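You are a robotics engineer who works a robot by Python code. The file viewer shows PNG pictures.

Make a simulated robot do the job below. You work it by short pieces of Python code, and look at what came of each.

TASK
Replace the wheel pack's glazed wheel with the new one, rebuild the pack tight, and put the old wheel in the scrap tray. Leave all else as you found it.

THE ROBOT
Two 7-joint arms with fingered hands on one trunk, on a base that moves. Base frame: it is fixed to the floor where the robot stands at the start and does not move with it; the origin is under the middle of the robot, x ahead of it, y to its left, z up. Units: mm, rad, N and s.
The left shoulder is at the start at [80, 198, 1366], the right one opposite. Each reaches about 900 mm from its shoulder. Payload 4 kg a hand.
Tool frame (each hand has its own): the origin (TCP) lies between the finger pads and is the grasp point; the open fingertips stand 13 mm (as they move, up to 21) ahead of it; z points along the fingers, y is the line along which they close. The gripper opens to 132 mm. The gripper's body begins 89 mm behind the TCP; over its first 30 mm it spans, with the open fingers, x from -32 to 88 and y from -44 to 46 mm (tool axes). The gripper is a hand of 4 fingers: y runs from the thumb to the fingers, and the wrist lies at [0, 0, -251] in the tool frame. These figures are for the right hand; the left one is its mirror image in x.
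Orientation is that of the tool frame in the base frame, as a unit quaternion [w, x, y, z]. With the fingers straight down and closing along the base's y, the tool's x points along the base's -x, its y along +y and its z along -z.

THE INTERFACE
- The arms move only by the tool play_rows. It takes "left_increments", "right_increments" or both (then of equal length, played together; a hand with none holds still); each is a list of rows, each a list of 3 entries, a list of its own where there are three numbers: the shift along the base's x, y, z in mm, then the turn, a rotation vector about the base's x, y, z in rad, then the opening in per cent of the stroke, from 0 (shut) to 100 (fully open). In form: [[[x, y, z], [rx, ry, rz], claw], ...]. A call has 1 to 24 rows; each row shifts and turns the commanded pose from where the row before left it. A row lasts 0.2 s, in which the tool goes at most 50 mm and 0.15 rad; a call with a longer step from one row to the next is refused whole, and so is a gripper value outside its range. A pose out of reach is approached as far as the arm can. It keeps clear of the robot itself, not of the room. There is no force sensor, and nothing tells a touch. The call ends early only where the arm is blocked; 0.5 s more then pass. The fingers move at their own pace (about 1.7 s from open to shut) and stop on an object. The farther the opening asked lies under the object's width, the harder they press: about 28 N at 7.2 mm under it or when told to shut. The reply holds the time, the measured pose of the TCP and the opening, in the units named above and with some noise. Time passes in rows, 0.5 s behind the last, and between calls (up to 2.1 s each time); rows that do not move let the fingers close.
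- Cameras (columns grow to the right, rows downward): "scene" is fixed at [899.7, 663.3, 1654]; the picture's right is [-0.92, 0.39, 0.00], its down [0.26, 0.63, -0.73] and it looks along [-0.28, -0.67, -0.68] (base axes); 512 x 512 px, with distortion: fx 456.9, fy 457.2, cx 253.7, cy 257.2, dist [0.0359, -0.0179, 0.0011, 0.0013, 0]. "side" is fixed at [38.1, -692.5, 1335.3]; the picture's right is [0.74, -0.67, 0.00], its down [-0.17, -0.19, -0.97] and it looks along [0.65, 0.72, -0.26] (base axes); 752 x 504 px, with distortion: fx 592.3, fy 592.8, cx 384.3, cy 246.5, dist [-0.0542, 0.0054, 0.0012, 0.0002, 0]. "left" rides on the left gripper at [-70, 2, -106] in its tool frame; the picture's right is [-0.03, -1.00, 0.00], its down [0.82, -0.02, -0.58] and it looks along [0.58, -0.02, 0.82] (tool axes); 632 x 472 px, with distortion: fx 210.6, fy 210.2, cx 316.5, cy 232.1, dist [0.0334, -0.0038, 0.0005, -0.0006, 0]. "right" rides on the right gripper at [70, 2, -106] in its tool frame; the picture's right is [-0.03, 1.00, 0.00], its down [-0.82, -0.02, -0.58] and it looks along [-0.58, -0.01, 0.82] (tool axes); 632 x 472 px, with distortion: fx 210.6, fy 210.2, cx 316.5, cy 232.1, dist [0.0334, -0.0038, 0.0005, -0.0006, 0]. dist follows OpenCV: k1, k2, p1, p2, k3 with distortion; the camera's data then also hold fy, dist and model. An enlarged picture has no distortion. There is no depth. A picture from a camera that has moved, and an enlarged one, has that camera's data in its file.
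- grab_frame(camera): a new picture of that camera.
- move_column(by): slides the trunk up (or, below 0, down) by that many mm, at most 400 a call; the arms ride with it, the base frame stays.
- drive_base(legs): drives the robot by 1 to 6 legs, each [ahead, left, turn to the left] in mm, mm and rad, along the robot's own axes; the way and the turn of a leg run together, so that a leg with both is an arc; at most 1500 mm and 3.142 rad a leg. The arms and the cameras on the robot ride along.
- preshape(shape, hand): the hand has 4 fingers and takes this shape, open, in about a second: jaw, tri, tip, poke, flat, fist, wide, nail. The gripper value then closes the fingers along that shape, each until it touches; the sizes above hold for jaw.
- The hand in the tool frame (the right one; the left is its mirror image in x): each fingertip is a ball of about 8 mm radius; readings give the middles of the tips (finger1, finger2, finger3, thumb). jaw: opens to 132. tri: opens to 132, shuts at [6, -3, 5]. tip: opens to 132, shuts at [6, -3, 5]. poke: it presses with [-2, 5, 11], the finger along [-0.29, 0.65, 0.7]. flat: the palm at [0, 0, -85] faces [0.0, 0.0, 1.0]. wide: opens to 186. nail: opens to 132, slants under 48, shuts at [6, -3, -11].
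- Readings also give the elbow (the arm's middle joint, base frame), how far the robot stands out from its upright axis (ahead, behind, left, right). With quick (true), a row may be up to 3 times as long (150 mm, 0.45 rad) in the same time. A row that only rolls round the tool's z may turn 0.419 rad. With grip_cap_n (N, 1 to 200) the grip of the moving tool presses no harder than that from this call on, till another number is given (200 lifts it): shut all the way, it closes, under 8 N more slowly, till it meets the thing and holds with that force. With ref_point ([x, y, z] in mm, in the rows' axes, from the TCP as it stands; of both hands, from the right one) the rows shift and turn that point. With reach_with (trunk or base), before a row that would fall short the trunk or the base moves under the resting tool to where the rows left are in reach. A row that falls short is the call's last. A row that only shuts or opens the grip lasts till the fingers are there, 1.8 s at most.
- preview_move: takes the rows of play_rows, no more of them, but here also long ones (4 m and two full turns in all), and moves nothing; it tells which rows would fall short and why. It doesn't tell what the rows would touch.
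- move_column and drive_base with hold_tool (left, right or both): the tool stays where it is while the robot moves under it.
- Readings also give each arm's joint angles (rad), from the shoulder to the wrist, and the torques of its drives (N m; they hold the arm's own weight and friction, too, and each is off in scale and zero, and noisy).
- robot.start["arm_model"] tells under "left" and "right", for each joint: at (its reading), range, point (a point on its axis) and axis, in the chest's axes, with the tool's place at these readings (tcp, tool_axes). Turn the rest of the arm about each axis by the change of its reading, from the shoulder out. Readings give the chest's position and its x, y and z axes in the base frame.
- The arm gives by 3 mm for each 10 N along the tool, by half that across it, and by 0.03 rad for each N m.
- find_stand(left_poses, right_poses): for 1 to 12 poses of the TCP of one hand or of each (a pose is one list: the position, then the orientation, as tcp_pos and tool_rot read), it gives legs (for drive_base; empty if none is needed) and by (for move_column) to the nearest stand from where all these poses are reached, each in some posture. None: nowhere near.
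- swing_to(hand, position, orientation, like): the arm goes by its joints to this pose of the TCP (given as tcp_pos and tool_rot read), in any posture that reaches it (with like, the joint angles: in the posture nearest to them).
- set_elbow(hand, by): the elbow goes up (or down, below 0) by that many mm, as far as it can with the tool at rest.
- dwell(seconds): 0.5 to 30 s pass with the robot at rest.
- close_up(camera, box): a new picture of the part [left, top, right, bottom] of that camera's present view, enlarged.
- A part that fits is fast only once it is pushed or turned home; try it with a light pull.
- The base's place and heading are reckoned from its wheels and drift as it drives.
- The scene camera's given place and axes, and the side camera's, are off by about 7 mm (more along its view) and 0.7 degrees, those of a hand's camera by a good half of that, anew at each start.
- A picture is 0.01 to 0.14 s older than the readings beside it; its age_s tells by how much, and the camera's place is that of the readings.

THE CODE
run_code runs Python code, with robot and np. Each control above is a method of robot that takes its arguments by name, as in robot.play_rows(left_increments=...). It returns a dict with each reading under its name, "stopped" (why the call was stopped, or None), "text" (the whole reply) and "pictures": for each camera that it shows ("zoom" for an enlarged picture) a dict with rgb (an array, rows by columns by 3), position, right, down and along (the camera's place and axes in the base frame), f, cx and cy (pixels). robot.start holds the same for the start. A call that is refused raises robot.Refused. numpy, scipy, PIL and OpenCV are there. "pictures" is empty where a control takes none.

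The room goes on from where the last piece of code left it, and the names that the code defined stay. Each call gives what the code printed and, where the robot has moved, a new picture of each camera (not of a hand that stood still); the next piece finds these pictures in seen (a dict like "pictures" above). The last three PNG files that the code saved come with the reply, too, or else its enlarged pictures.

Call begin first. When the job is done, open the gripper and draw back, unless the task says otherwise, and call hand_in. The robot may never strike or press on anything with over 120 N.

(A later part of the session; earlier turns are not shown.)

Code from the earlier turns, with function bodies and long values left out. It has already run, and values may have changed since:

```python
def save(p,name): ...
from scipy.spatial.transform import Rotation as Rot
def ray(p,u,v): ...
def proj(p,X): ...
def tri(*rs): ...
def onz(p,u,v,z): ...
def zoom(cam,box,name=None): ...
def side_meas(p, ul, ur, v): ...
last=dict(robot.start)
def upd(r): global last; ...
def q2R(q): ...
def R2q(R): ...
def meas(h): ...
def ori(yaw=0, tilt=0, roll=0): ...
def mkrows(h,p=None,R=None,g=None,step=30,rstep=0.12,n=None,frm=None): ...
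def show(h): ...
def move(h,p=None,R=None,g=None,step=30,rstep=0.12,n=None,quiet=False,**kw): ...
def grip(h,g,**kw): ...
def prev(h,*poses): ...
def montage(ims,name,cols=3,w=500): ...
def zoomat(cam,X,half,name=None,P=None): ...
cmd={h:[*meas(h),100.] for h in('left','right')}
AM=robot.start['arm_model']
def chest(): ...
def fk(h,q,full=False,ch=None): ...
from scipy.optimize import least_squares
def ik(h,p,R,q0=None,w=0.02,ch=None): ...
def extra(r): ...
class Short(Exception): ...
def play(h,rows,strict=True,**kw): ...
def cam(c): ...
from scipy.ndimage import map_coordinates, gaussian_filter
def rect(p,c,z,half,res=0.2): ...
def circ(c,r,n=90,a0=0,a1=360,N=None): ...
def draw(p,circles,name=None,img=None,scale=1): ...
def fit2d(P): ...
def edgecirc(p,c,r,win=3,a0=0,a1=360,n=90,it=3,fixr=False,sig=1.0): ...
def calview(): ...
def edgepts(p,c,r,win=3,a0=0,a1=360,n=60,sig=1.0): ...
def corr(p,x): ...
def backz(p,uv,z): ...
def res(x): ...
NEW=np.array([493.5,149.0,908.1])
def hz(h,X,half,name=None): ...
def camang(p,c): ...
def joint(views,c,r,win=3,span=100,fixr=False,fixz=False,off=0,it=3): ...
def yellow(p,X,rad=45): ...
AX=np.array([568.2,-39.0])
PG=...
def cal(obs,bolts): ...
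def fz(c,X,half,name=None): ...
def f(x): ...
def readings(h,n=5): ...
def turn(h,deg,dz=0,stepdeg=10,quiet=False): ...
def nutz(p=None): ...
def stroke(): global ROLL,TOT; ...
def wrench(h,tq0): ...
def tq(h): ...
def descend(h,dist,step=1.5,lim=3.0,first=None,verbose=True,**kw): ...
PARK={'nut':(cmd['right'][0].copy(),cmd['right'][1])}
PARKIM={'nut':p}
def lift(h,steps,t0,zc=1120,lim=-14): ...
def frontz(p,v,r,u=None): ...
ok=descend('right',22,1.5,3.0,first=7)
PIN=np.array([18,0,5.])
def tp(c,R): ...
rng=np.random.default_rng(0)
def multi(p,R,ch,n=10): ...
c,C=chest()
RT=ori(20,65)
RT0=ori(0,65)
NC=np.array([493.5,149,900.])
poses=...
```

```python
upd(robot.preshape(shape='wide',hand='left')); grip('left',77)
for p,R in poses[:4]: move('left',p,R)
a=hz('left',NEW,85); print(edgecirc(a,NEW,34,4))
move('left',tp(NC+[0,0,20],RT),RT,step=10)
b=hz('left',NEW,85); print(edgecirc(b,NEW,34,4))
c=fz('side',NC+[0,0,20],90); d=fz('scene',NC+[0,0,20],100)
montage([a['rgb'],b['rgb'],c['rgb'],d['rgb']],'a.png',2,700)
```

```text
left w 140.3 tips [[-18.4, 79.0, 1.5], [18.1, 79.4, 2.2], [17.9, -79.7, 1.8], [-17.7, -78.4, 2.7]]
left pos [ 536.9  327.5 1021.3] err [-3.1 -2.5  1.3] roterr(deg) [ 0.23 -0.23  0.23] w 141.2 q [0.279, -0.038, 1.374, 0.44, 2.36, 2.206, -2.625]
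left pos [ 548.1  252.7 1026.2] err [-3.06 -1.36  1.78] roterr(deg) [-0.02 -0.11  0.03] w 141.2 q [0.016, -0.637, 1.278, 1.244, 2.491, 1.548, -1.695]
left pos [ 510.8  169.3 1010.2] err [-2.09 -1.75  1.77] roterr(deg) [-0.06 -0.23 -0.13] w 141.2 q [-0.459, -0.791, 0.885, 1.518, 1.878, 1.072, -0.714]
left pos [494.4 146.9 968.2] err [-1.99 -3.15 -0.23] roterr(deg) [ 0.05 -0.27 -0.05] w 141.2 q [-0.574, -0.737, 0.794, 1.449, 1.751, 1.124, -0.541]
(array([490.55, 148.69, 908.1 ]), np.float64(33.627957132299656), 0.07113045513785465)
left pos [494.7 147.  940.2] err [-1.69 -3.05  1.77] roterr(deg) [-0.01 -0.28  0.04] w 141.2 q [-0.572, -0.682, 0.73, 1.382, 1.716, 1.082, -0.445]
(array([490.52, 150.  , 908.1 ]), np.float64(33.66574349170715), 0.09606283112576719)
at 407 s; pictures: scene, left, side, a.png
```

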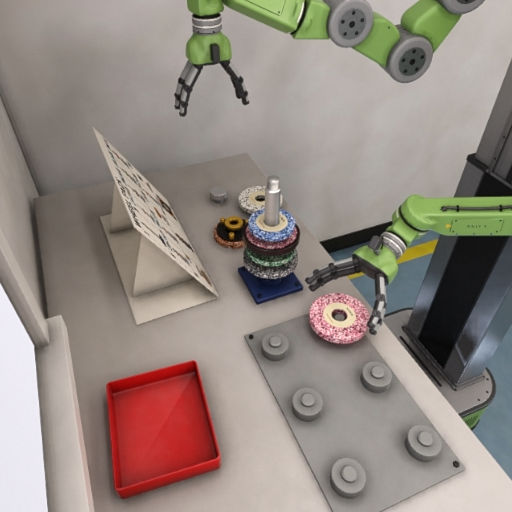

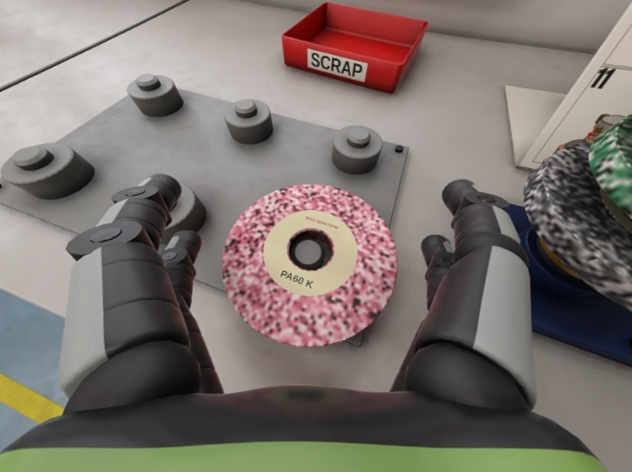

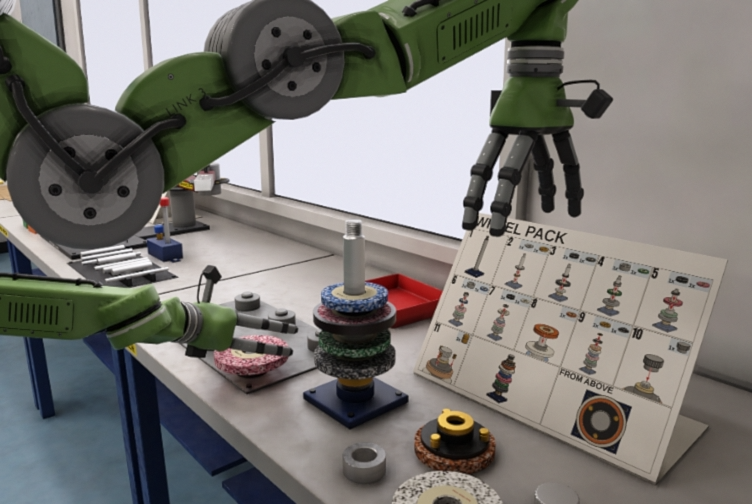

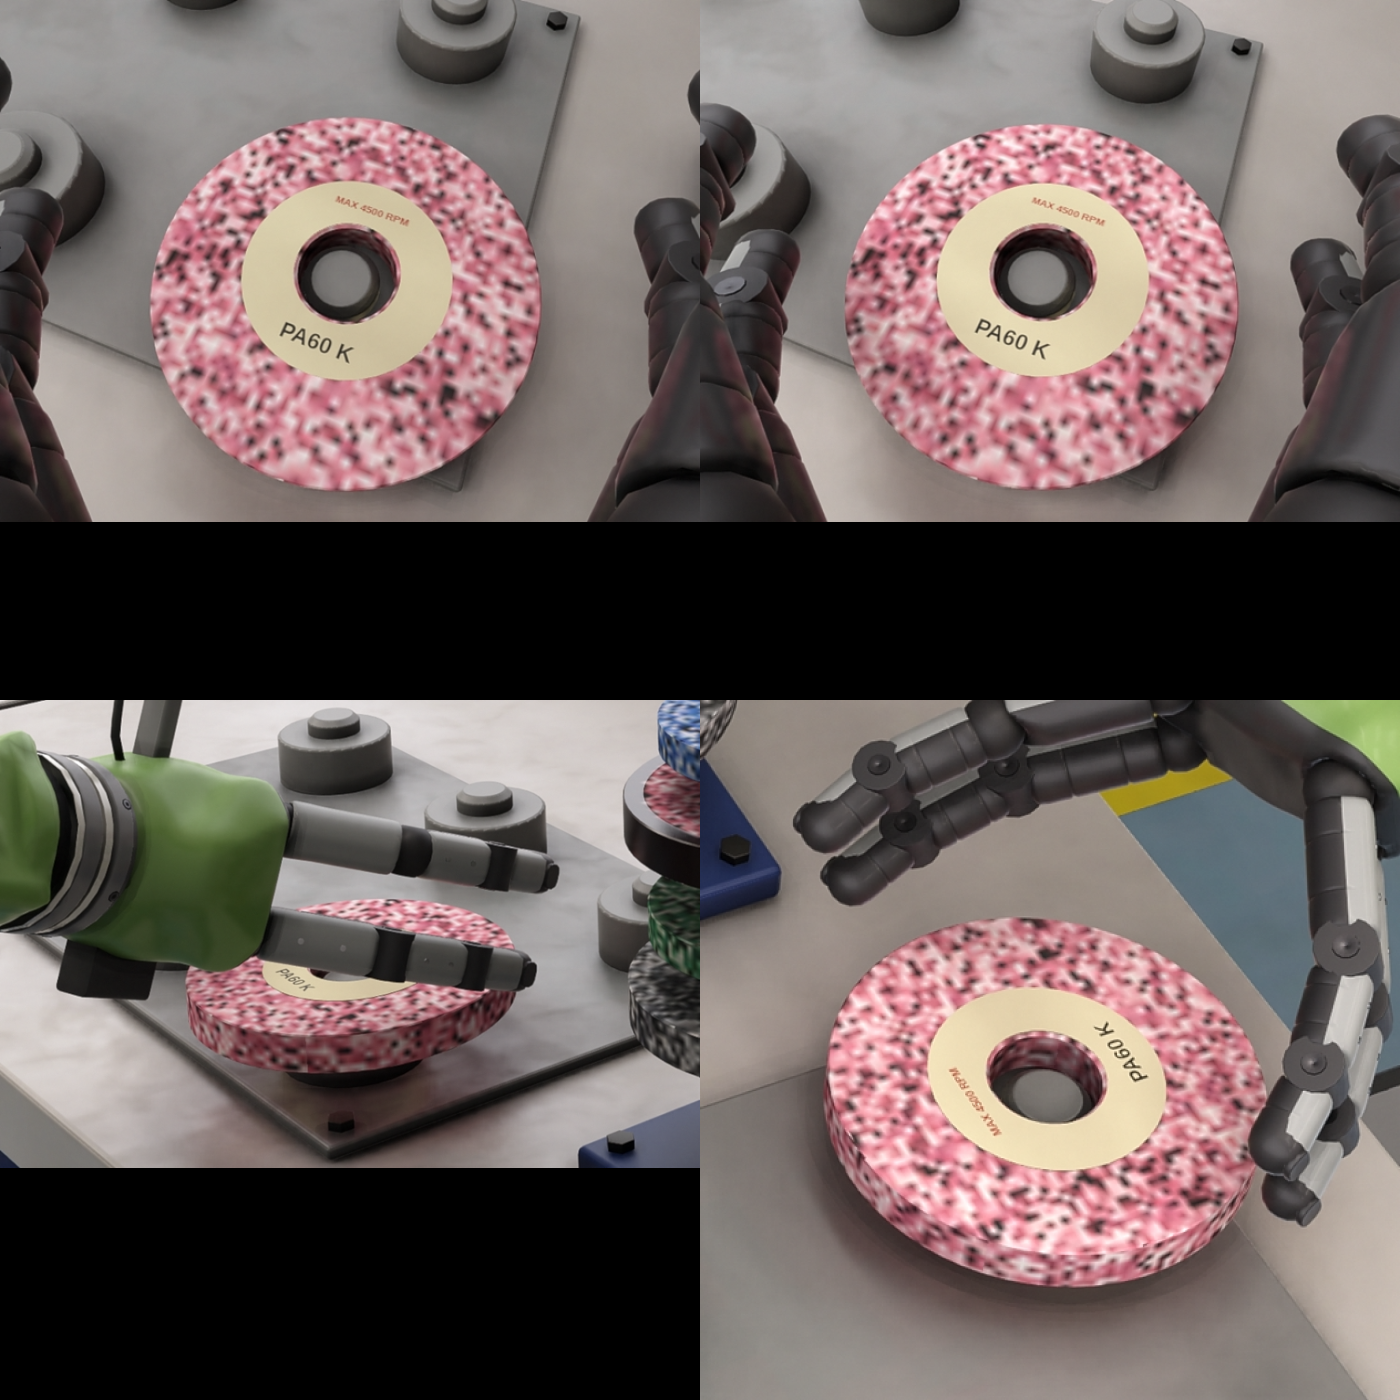

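```python
def circN(c,r,ang,N): return np.array(c)+N.apply(np.stack([r*np.cos(ang),r*np.sin(ang),0*ang],1))
def pose3(views,c,rings,tilt=(0,0),free_tilt=True,win=3,it=4,n=72):
    """rings: (radius,dz,a0,a1) relative to camera azimuth; returns centre, tilt (deg about x,y), residual"""
    x=np.r_[c,tilt].astype(float)
    ims=[gaussian_filter(p['rgb'].astype(float),(1,1,0)) for p in views]
    for k in range(it):
        N=Rot.from_rotvec(np.radians([x[3],x[4],0])); ob=[]
        for p,im in zip(views,ims):
            H,W=im.shape[:2]; a=camang(p,x)
            for r,dz,a0,a1 in rings:
                uvs=[]; s=np.linspace(-win,win,61)
                for an in np.radians(a+np.linspace(a0,a1,n,endpoint=False)):
                    L=x[:3]+N.apply(np.c_[np.outer(r+s,[np.cos(an),np.sin(an)]),np.full(61,dz)]); uv=proj(p,L)
                    if uv.min()<2 or uv[:,0].max()>W-3 or uv[:,1].max()>H-3: continue
                    v=np.stack([map_coordinates(im[...,j],[uv[:,1],uv[:,0]],order=1) for j in range(3)],1)
                    g=np.linalg.norm(np.gradient(v,axis=0),axis=1); uvs.append(uv[np.argmax(gaussian_filter(g,1.0))])
                if uvs:
                    uv=np.array(uvs); d=np.outer((uv[:,0]-p['cx'])/p['f'],p['right'])+np.outer((uv[:,1]-p['cy'])/p['f'],p['down'])+p['along']
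                    ob.append((p['position'],d,r,dz))
        def f(y):
            nn=Rot.from_rotvec(np.radians([y[3],y[4],0] if free_tilt else [*tilt,0])).apply([0,0,1]); out=[]
            for o_,d,r,dz in ob:
                cc=y[:3]+nn*dz; P=o_+d*(((cc-o_)@nn)/(d@nn))[:,None]; out.append(np.linalg.norm(P-cc,axis=1)-r)
            return np.concatenate(out)
        o=least_squares(f,x,loss='cauchy',f_scale=0.15); x=o.x; win=max(win*0.55,0.8)
    return x[:3],x[3:],round(float(np.median(abs(o.fun))),3)
LAB=[(34.06,0,0,360)]
print(pose3([a],[491,149,907],LAB)); print(pose3([b],[491,149,907],LAB)); c_,t_,_=pose3([b],[491,149,907],LAB,free_tilt=False); print(c_)
def err(h): return meas(h)[0]-cmd[h][0]
tgt=tp(c_+[0,0,-7],RT)-np.array([-1.8,-3,1.0]); print(tgt,tp(NC,RT))
grip('left',73)
move('left',tgt,RT,step=6); t0=tq('left')
h0=hz('left',NEW,85); print(pose3([h0],c_,LAB), meas('left')[0]+meas('left')[1].apply(PIN))
grip('left',60,grip_cap_n=6); print(wrench('left',t0))
grip('left',60,grip_cap_n=200); print(wrench('left',t0))
h1=hz('left',NEW,85); print(pose3([h1],c_,LAB)); s1=fz('side',NC,60)
move('left',cmd['left'][0]+[0,0,6],step=2); print(wrench('left',t0),last['left_fingertips'])
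h2=hz('left',NEW,85); print(pose3([h2],c_+[0,0,5],LAB)); s2=fz('side',NC,60)
montage([h1['rgb'],h2['rgb'],s1['rgb'],s2['rgb']],'a.png',2,700)
```

```text
(array([491.35, 149.03, 905.91]), array([-0.43, -0.22]), 0.077)
(array([491.13, 150.31, 906.63]), array([-0.27,  0.23]), 0.105)
[491.17 150.28 906.45]
[495.86 154.33 916.88] [496.39 150.05 918.43]
left w 129.8 tips [[-18.6, 69.6, 7.3], [18.5, 69.9, 7.2], [18.7, -70.7, 6.8], [-18.3, -71.5, 5.8]]
left pos [494.3 152.7 919.4] err [-1.56 -1.63  2.52] roterr(deg) [-0.04 -0.13  0.03] w 132.4 q [-0.555, -0.648, 0.681, 1.34, 1.693, 1.033, -0.374]
(array([492.73, 148.85, 905.39]), array([-0.52,  0.06]), 0.082) [491.45 151.63 900.97]
left w 113.9 tips [[-17.9, 52.4, 7.4], [18.1, 66.1, 4.2], [17.7, -70.6, 6.0], [-17.8, -60.1, 6.8]]
[-2.07 -0.51  0.95]
left w 111.2 tips [[-17.5, 54.1, 7.5], [18.0, 67.1, 5.1], [17.6, -68.9, 5.1], [-18.0, -58.8, 6.7]]
[-0.37 -1.29 -0.24]
(array([488.71, 151.5 , 906.66]), array([-0.6, -0.2]), 0.087)
left pos [494.4 152.7 923.5] err [-1.46 -1.63  0.62] roterr(deg) [-0.04 -0.13  0.03] w 114.6 q [-0.555, -0.66, 0.693, 1.353, 1.702, 1.04, -0.393]
[ 0.42  0.16 -4.06] [[-18.5, 64.6, 6.1], [18.0, 67.9, 4.7], [17.9, -66.8, 5.3], [-18.3, -64.5, 5.1]]
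(array([488.31, 151.66, 911.85]), array([-0.79,  0.6 ]), 0.061)
at 413 s; pictures: scene, left, side, a.png
```

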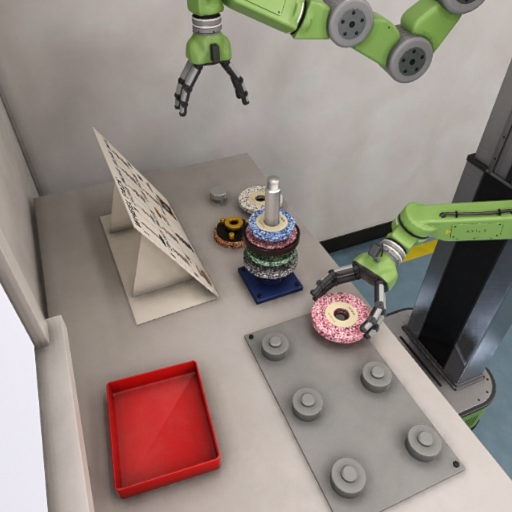

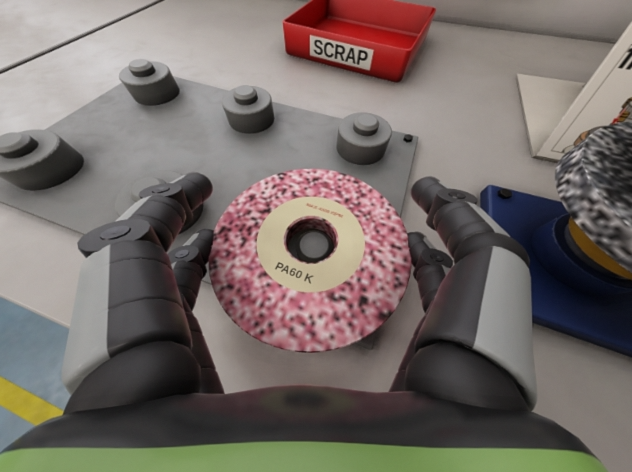

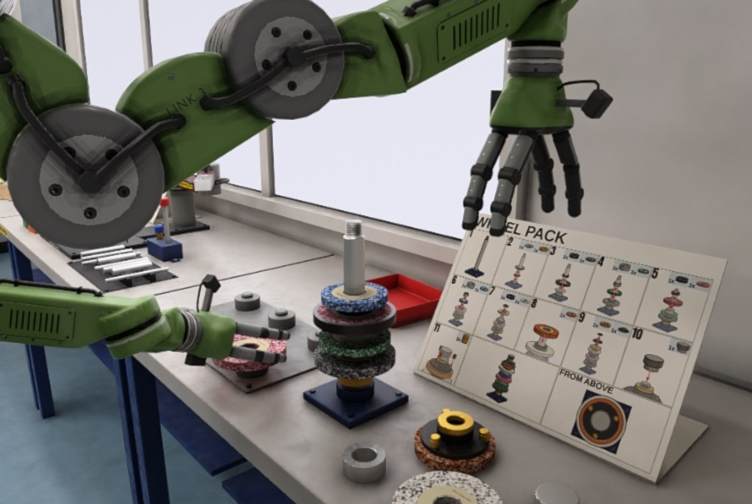

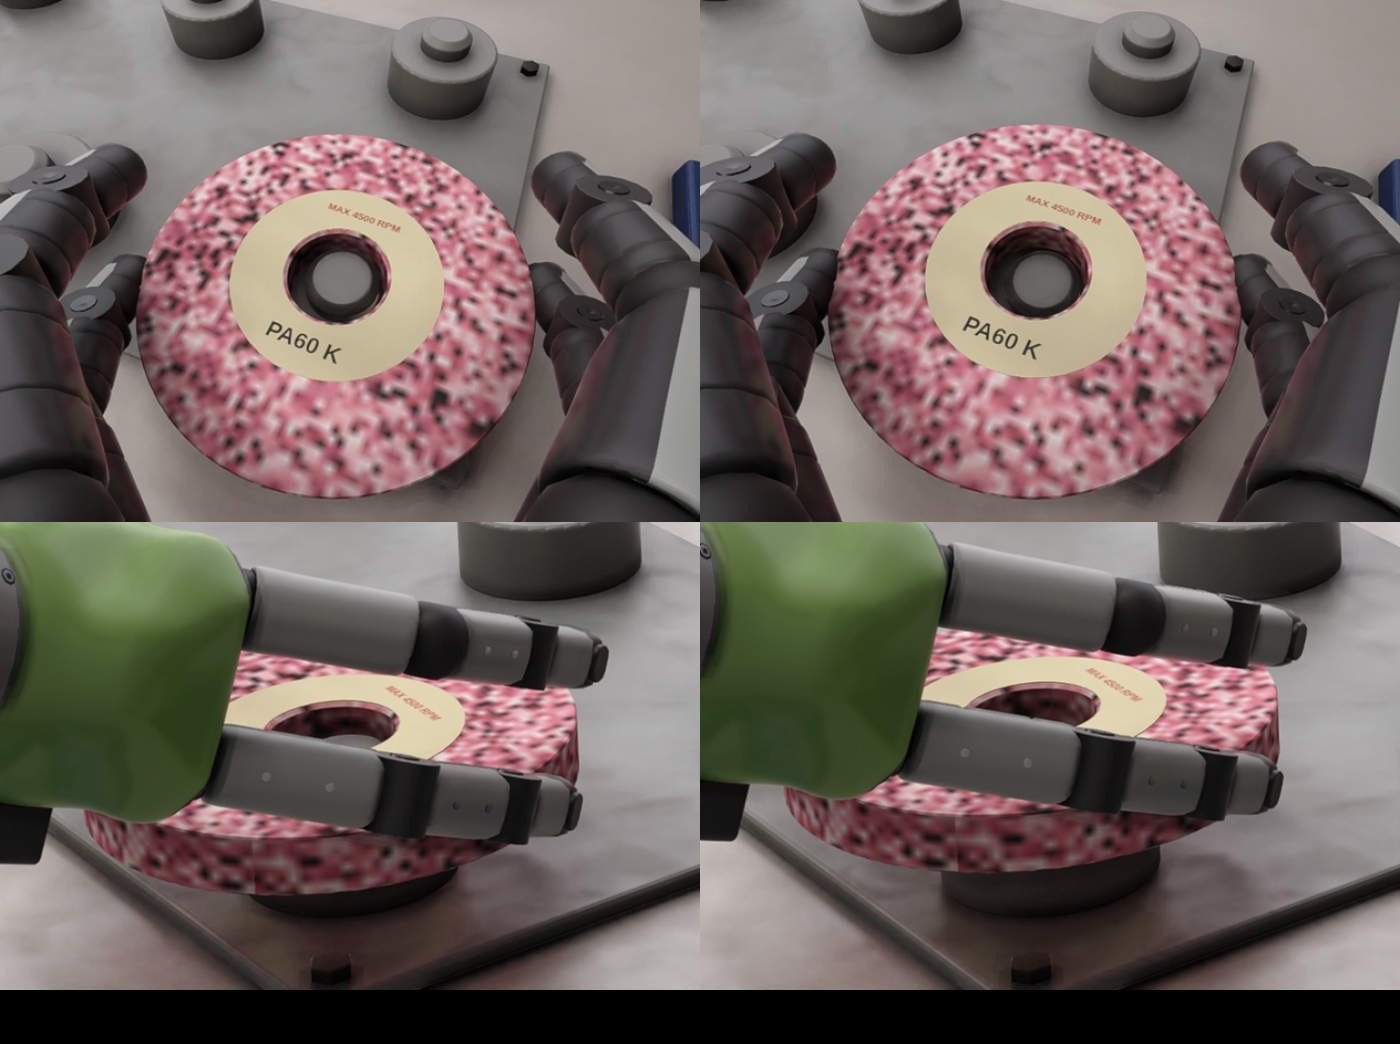

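```python
def held(h,cguess,rings=LAB,half=85,name=None,tilt=(0,0)):
    p=hz(h,cguess,half,name); c,t,e=pose3([p],cguess,rings,tilt=tilt,win=4); P,R=meas(h)
    print('held c',c,'tilt',t,'res',e,'in tool',R.inv().apply(c-P)); return c,t,p
c,t,p=held('left',[488.3,151.7,911.8])
upd(robot.dwell(seconds=10)); c,t,p=held('left',c)
move('left',cmd['left'][0]+[0,0,20],step=5); c,t,p=held('left',c+[0,0,20])
move('left',cmd['left'][0]+[0,30,0],step=10); move('left',cmd['left'][0]+[0,-30,0],step=10); c,t,p=held('left',c)
upd(robot.dwell(seconds=10)); c,t,p=held('left',c); print(last['left_fingertips'])
s1=fz('side',c,70); s2=fz('scene',c,80)
print('fixed cams',pose3([s2],c,LAB))
montage([p['rgb'],s1['rgb'],s2['rgb']],'a.png',3,600)
```

```text
held c [488.32 151.67 911.84] tilt [-0.88  0.6 ] res 0.089 in tool [13.13  1.13 -0.59]
held c [488.36 151.2  911.96] tilt [-0.71  0.3 ] res 0.086 in tool [13.15  0.75 -0.92]
left pos [494.9 153.1 943.4] err [-0.96 -1.23  0.52] roterr(deg) [ 0.02 -0.12 -0.06] w 113.5 q [-0.555, -0.702, 0.738, 1.4, 1.731, 1.065, -0.461]
held c [489.37 152.59 930.71] tilt [-0.66  0.2 ] res 0.091 in tool [13.77  1.41  0.46]
left pos [495.5 183.7 944.3] err [-0.36 -0.63  1.42] roterr(deg) [-0.04 -0.13  0.03] w 113.5 q [-0.435, -0.745, 0.74, 1.435, 1.794, 0.932, -0.478]
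left pos [494.8 151.7 944. ] err [-1.06 -2.63  1.12] roterr(deg) [-0.04 -0.13  0.03] w 113.5 q [-0.559, -0.696, 0.738, 1.398, 1.726, 1.072, -0.457]
held c [488.56 149.99 931.96] tilt [-0.64 -0.01] res 0.091 in tool [13.63  0.55 -0.78]
held c [488.45 150.36 932.05] tilt [-0.79  0.17] res 0.082 in tool [13.54  0.61 -0.8 ]
[[-18.5, 64.6, 6.1], [17.6, 67.2, 4.2], [17.9, -65.8, 5.0], [-18.3, -64.5, 5.1]]
fixed cams (array([490.03, 151.  , 931.88]), array([-0.16,  0.14]), 0.091)
at 436 s; pictures: scene, left, side, a.png
```

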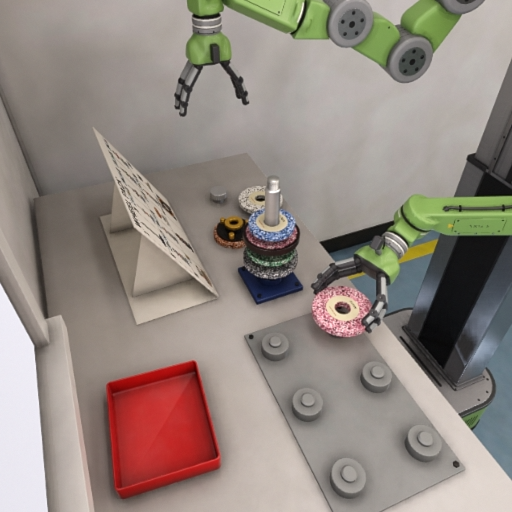

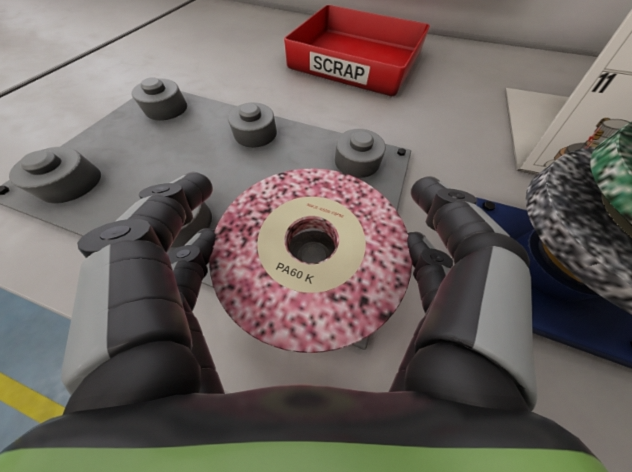

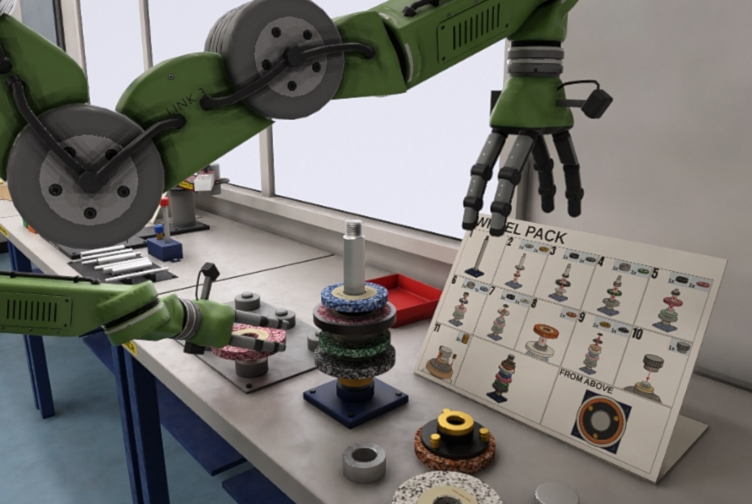

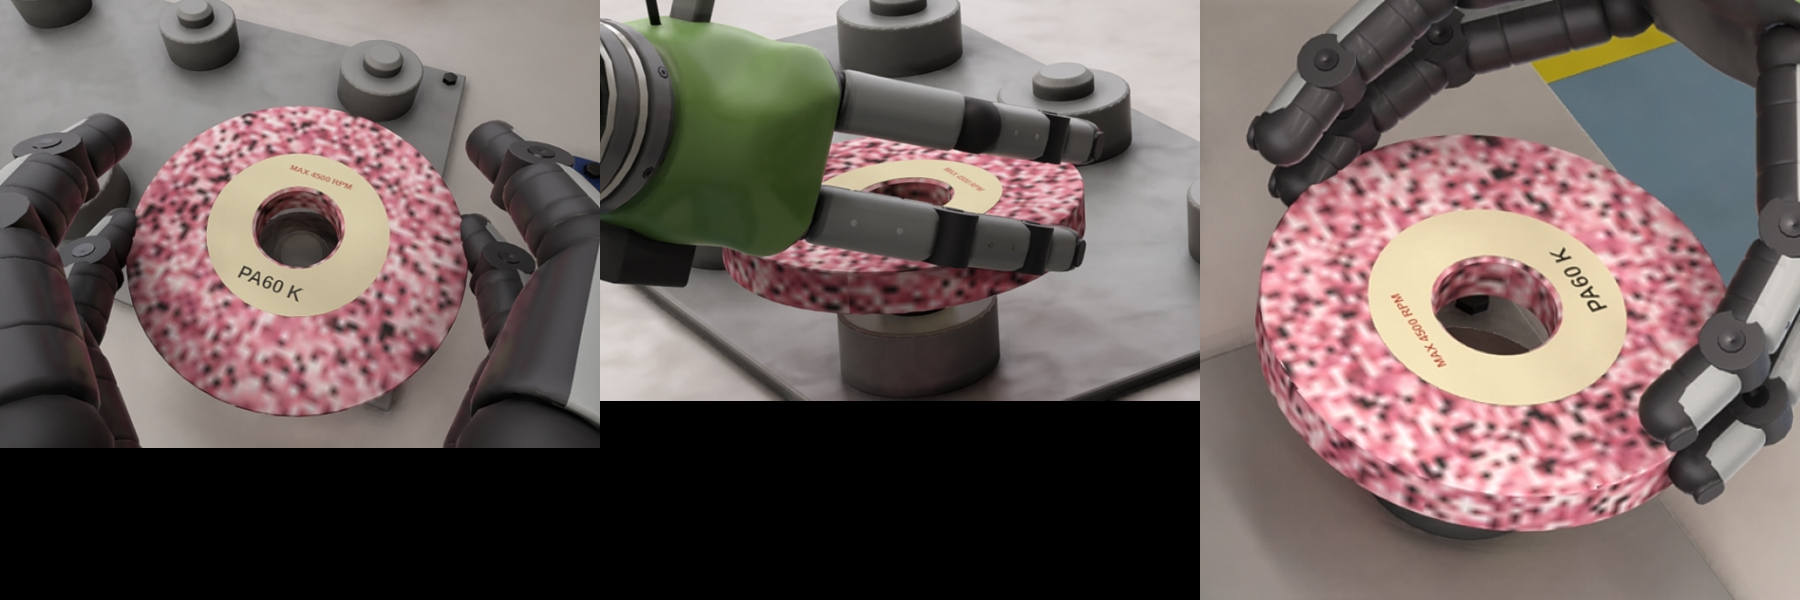

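```python
move('left',cmd['left'][0]+[3.2,0.1,-12],step=4)
ok=descend('left',16,1.5,3.0,first=4); print(ok)
s2=fz('scene',NC,80); print(pose3([s2],[493,151,908],LAB))
if ok:
    move('left',cmd['left'][0]+[0,0,0.8],quiet=True)
    PARK['new']=(cmd['left'][0].copy(),cmd['left'][1])
    grip('left',76)
    move('left',cmd['left'][0]+[0,0,40],step=10)
    s2=fz('scene',NC,80,'a.png'); print(pose3([s2],[493,151,908],LAB))
```

```text
left pos [497.2 151.6 931.3] err [-1.86 -2.83  0.42] roterr(deg) [-0.04 -0.13  0.03] w 113.5 q [-0.55, -0.665, 0.71, 1.363, 1.716, 1.045, -0.422]
z 925.4 err [-0.76 -1.43  0.42] F [-0.   0.1 -0.4]
z 923.9 err [-2.06 -2.73  1.02] F [ 0.5  0.4 -0.6]
z 922.4 err [-3.16 -2.23  1.62] F [ 0.2  0.5 -0.6]
z 920.9 err [-1.96 -2.03  0.72] F [ 3.2  0.5 -2.2]
z 919.4 err [-1.66 -1.93 -0.48] F [-0.6 -0.1 -0.1]
z 917.9 err [-1.66 -1.73  0.92] F [0.6 0.4 0.4]
z 916.4 err [-1.96 -2.13  2.12] F [-1.6 -0.   5. ]
True
(array([493.27, 150.41, 906.89]), array([ 0.03, -0.15]), 0.086)
left w 139.5 tips [[-17.6, 78.0, 2.7], [18.2, 78.0, 2.9], [17.8, -77.9, 2.8], [-18.3, -79.4, 3.7]]
left pos [498.  151.4 958.5] err [-1.06 -3.03  1.32] roterr(deg) [-0.04 -0.13  0.03] w 139.5 q [-0.548, -0.719, 0.773, 1.426, 1.758, 1.082, -0.517]
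(array([495.23, 151.05, 906.77]), array([ 0.06, -0.06]), 0.096)
at 446 s; pictures: scene, left, side, a.png
```

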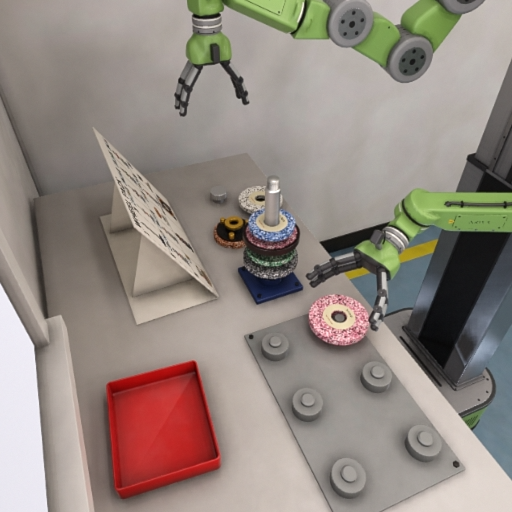

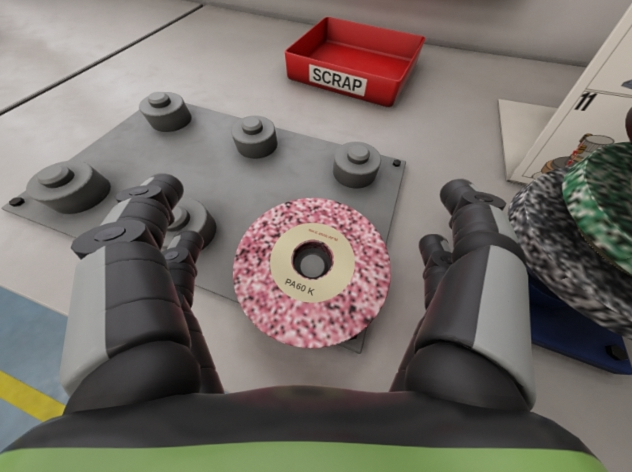

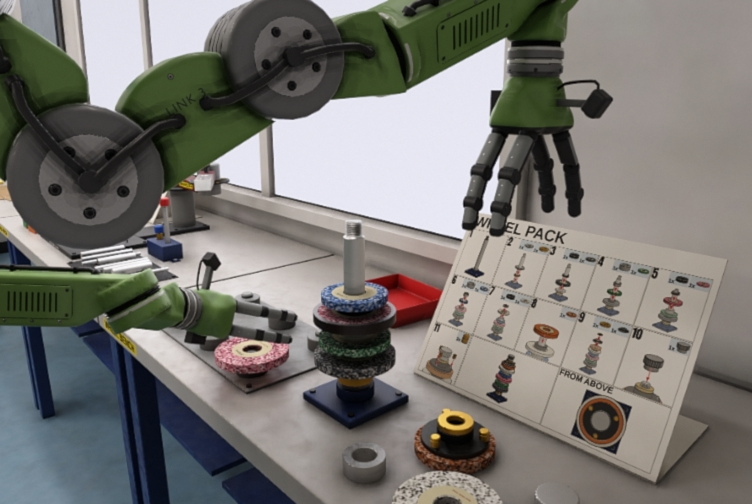

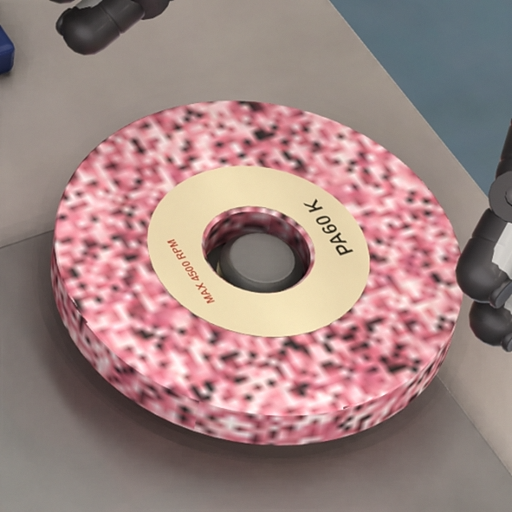

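```python
move('left',tp([500,149,1050],RT),RT); move('left',tp([540,130,1185],RT0),RT0); move('left',tp([*AX,1185],RT0),RT0)
grip('left',68)
a=hz('left',[*AX,1100],70)
move('left',tp([*AX,1110],RT0),RT0,step=15)
b=hz('left',[*AX,1044],80)
LABS=[(34.06,0,-125,125)]
print(pose3([b],[*AX,1044],LABS+[(50,-0.4,-140,140)],free_tilt=False,win=5))
s=fz('side',[*(AX-[30,0]),1150],130); s2=fz('scene',[*AX,1130],130)
montage([a['rgb'],b['rgb'],s['rgb'],s2['rgb']],'a.png',2,700)
```

```text
left pos [ 501.5  148.3 1071.3] err [-1.39 -1.75  2.87] roterr(deg) [-0.01  0.04 -0.07] w 139.6 q [-0.553, -0.855, 1.012, 1.62, 1.854, 1.279, -0.876]
left pos [ 541.   128.3 1205.1] err [-2.08 -1.7   1.67] roterr(deg) [-0.1  -0.25 -0.06] w 139.6 q [-0.293, -0.906, 1.3, 1.756, 2.496, 1.23, -1.628]
left pos [ 568.4  -42.3 1204.5] err [-2.88 -3.3   1.07] roterr(deg) [ 0.13 -0.25  0.22] w 139.6 q [-0.75, -0.463, 1.281, 1.306, 2.004, 1.445, -1.316]
left w 126.1 tips [[-18.0, 71.4, 5.0], [17.9, 71.5, 4.8], [17.6, -70.4, 4.6], [-18.9, -71.3, 4.8]]
left pos [ 568.2  -40.  1129.7] err [-3.08 -1.    1.27] roterr(deg) [-0.06 -0.09  0.1 ] w 126.1 q [-0.744, -0.476, 1.126, 1.295, 2.018, 1.271, -1.127]
(array([ 565.5 ,  -38.49, 1042.59]), array([0., 0.]), 0.101)
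at 454 s; pictures: scene, left, side, a.png
```

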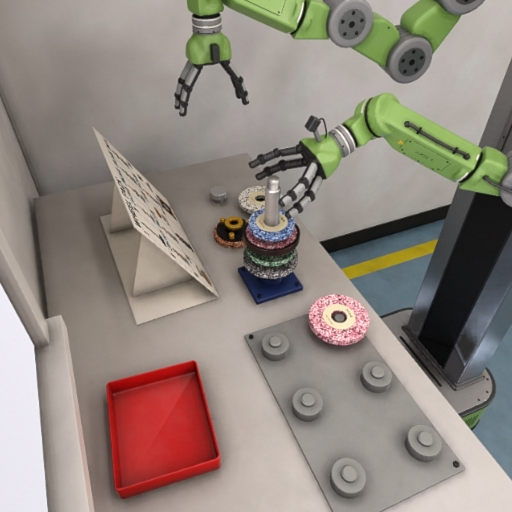

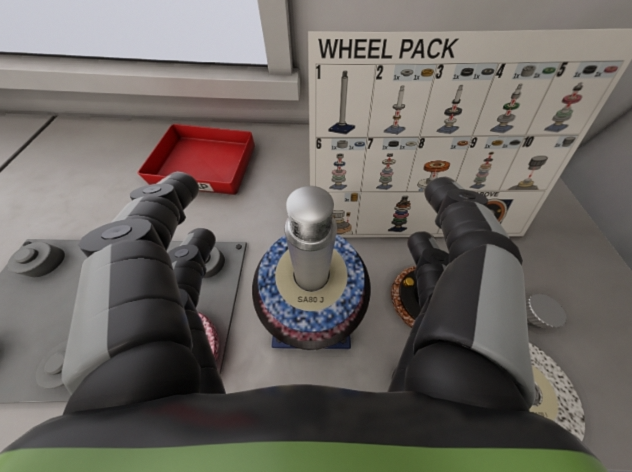

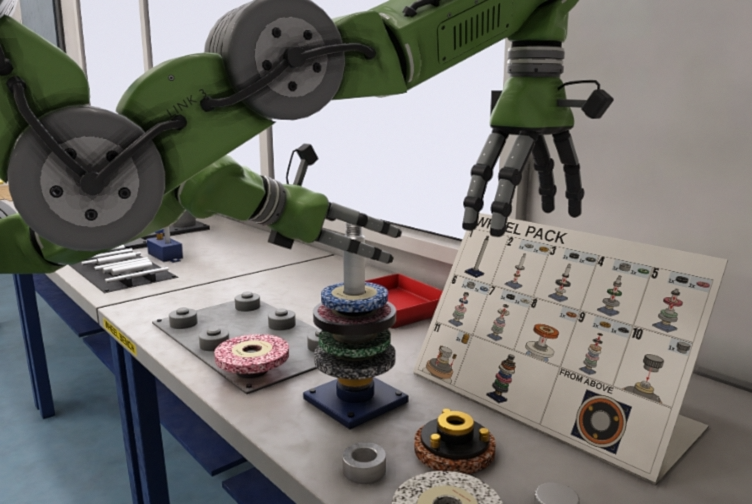

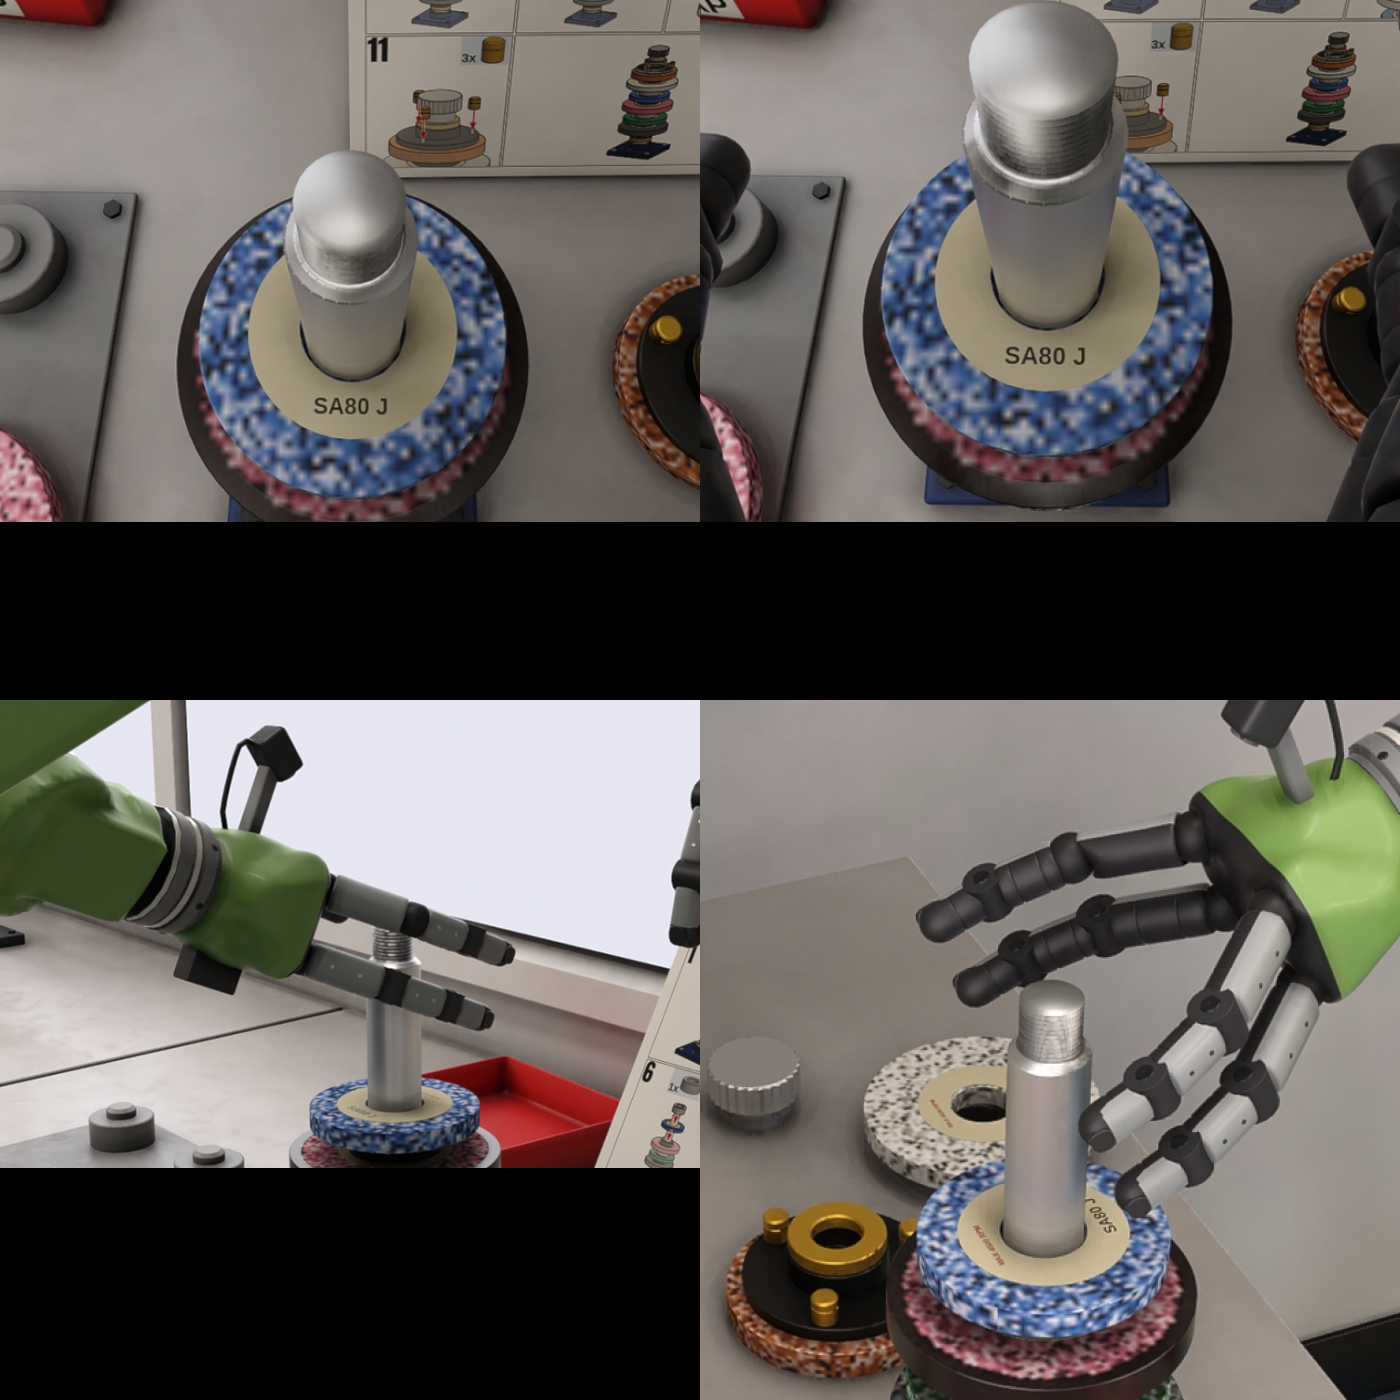

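```python
AXL=np.array([568.6,-36.9])
move('left',tp([*AXL,1060],RT0),RT0,step=12,g=62)
move('left',tp([*AXL,1035.5],RT0),RT0,step=6); t0=tq('left')
BL=LABS+[(50,-0.4,-120,120)]
p=hz('left',[*AX,1044],70); c,t,e=pose3([p],[565.5,-38.5,1042.6],BL); P,R=meas('left'); print(c,t,e,'pin',P+R.apply(PIN))
grip('left',45,grip_cap_n=6); print(wrench('left',t0))
grip('left',45,grip_cap_n=200); print(wrench('left',t0))
s1=fz('side',[*AX,1050],60)
for dz in (3,4):
    move('left',cmd['left'][0]+[0,0,dz],step=2); print(wrench('left',t0),last['left_fingertips'])
    c,t,p=held('left',c+[0,0,dz],BL,70)
s2=fz('side',[*AX,1050],60); s3=fz('scene',[*AX,1050],80)
montage([p['rgb'],s1['rgb'],s2['rgb'],s3['rgb']],'a.png',2,700)
```

```text
left pos [ 569.3  -38.9 1079.4] err [-2.38 -2.    0.97] roterr(deg) [ 0.   -0.09 -0.  ] w 113.3 q [-0.738, -0.457, 1.016, 1.257, 2.005, 1.157, -0.988]
left pos [ 570.8  -38.6 1055.6] err [-0.88 -1.7   1.67] roterr(deg) [ 0.   -0.09 -0.  ] w 114.3 q [-0.737, -0.442, 0.965, 1.232, 1.991, 1.108, -0.92]
[ 565.09  -38.88 1042.97] [-0.44  0.05] 0.094 pin [ 567.75  -38.6  1037.17]
left w 89.8 tips [[-17.9, 41.9, 6.2], [18.3, 55.0, 5.1], [18.1, -57.3, 5.5], [-18.3, -53.6, 5.7]]
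[ 1.87 -0.25 -0.44]
left w 60.6 tips [[-18.2, 16.8, 1.7], [17.8, 54.6, 4.4], [17.6, -55.9, 5.2], [-18.6, -32.8, 5.5]]
[ 0.95 -0.02 -0.22]
left pos [ 569.7  -38.  1056.5] err [-1.98 -1.1  -0.43] roterr(deg) [-0.1  -0.09 -0.06] w 88.8 q [-0.735, -0.445, 0.97, 1.236, 1.993, 1.112, -0.925]
[ 0.15 -2.18 -2.3 ] [[-17.7, 50.4, 4.5], [17.8, 55.4, 4.4], [17.8, -55.8, 3.1], [-18.3, -49.8, 5.5]]
held c [ 566.12  -38.57 1044.86] tilt [-0.61  0.19] res 0.11 in tool [12.07 -0.55  1.66]
left pos [ 569.7  -38.5 1062.1] err [-1.98 -1.6   1.17] roterr(deg) [ 0.   -0.35 -0.  ] w 88.7 q [-0.737, -0.449, 0.981, 1.243, 1.997, 1.121, -0.941]
[-0.15 -1.66 -1.91] [[-17.7, 50.4, 4.5], [17.8, 55.4, 4.4], [18.1, -56.0, 4.1], [-18.3, -49.8, 5.5]]
held c [ 565.42  -38.65 1048.11] tilt [-0.82  0.21] res 0.103 in tool [14.5  -0.15  1.95]
at 465 s; pictures: scene, left, side, a.png
```

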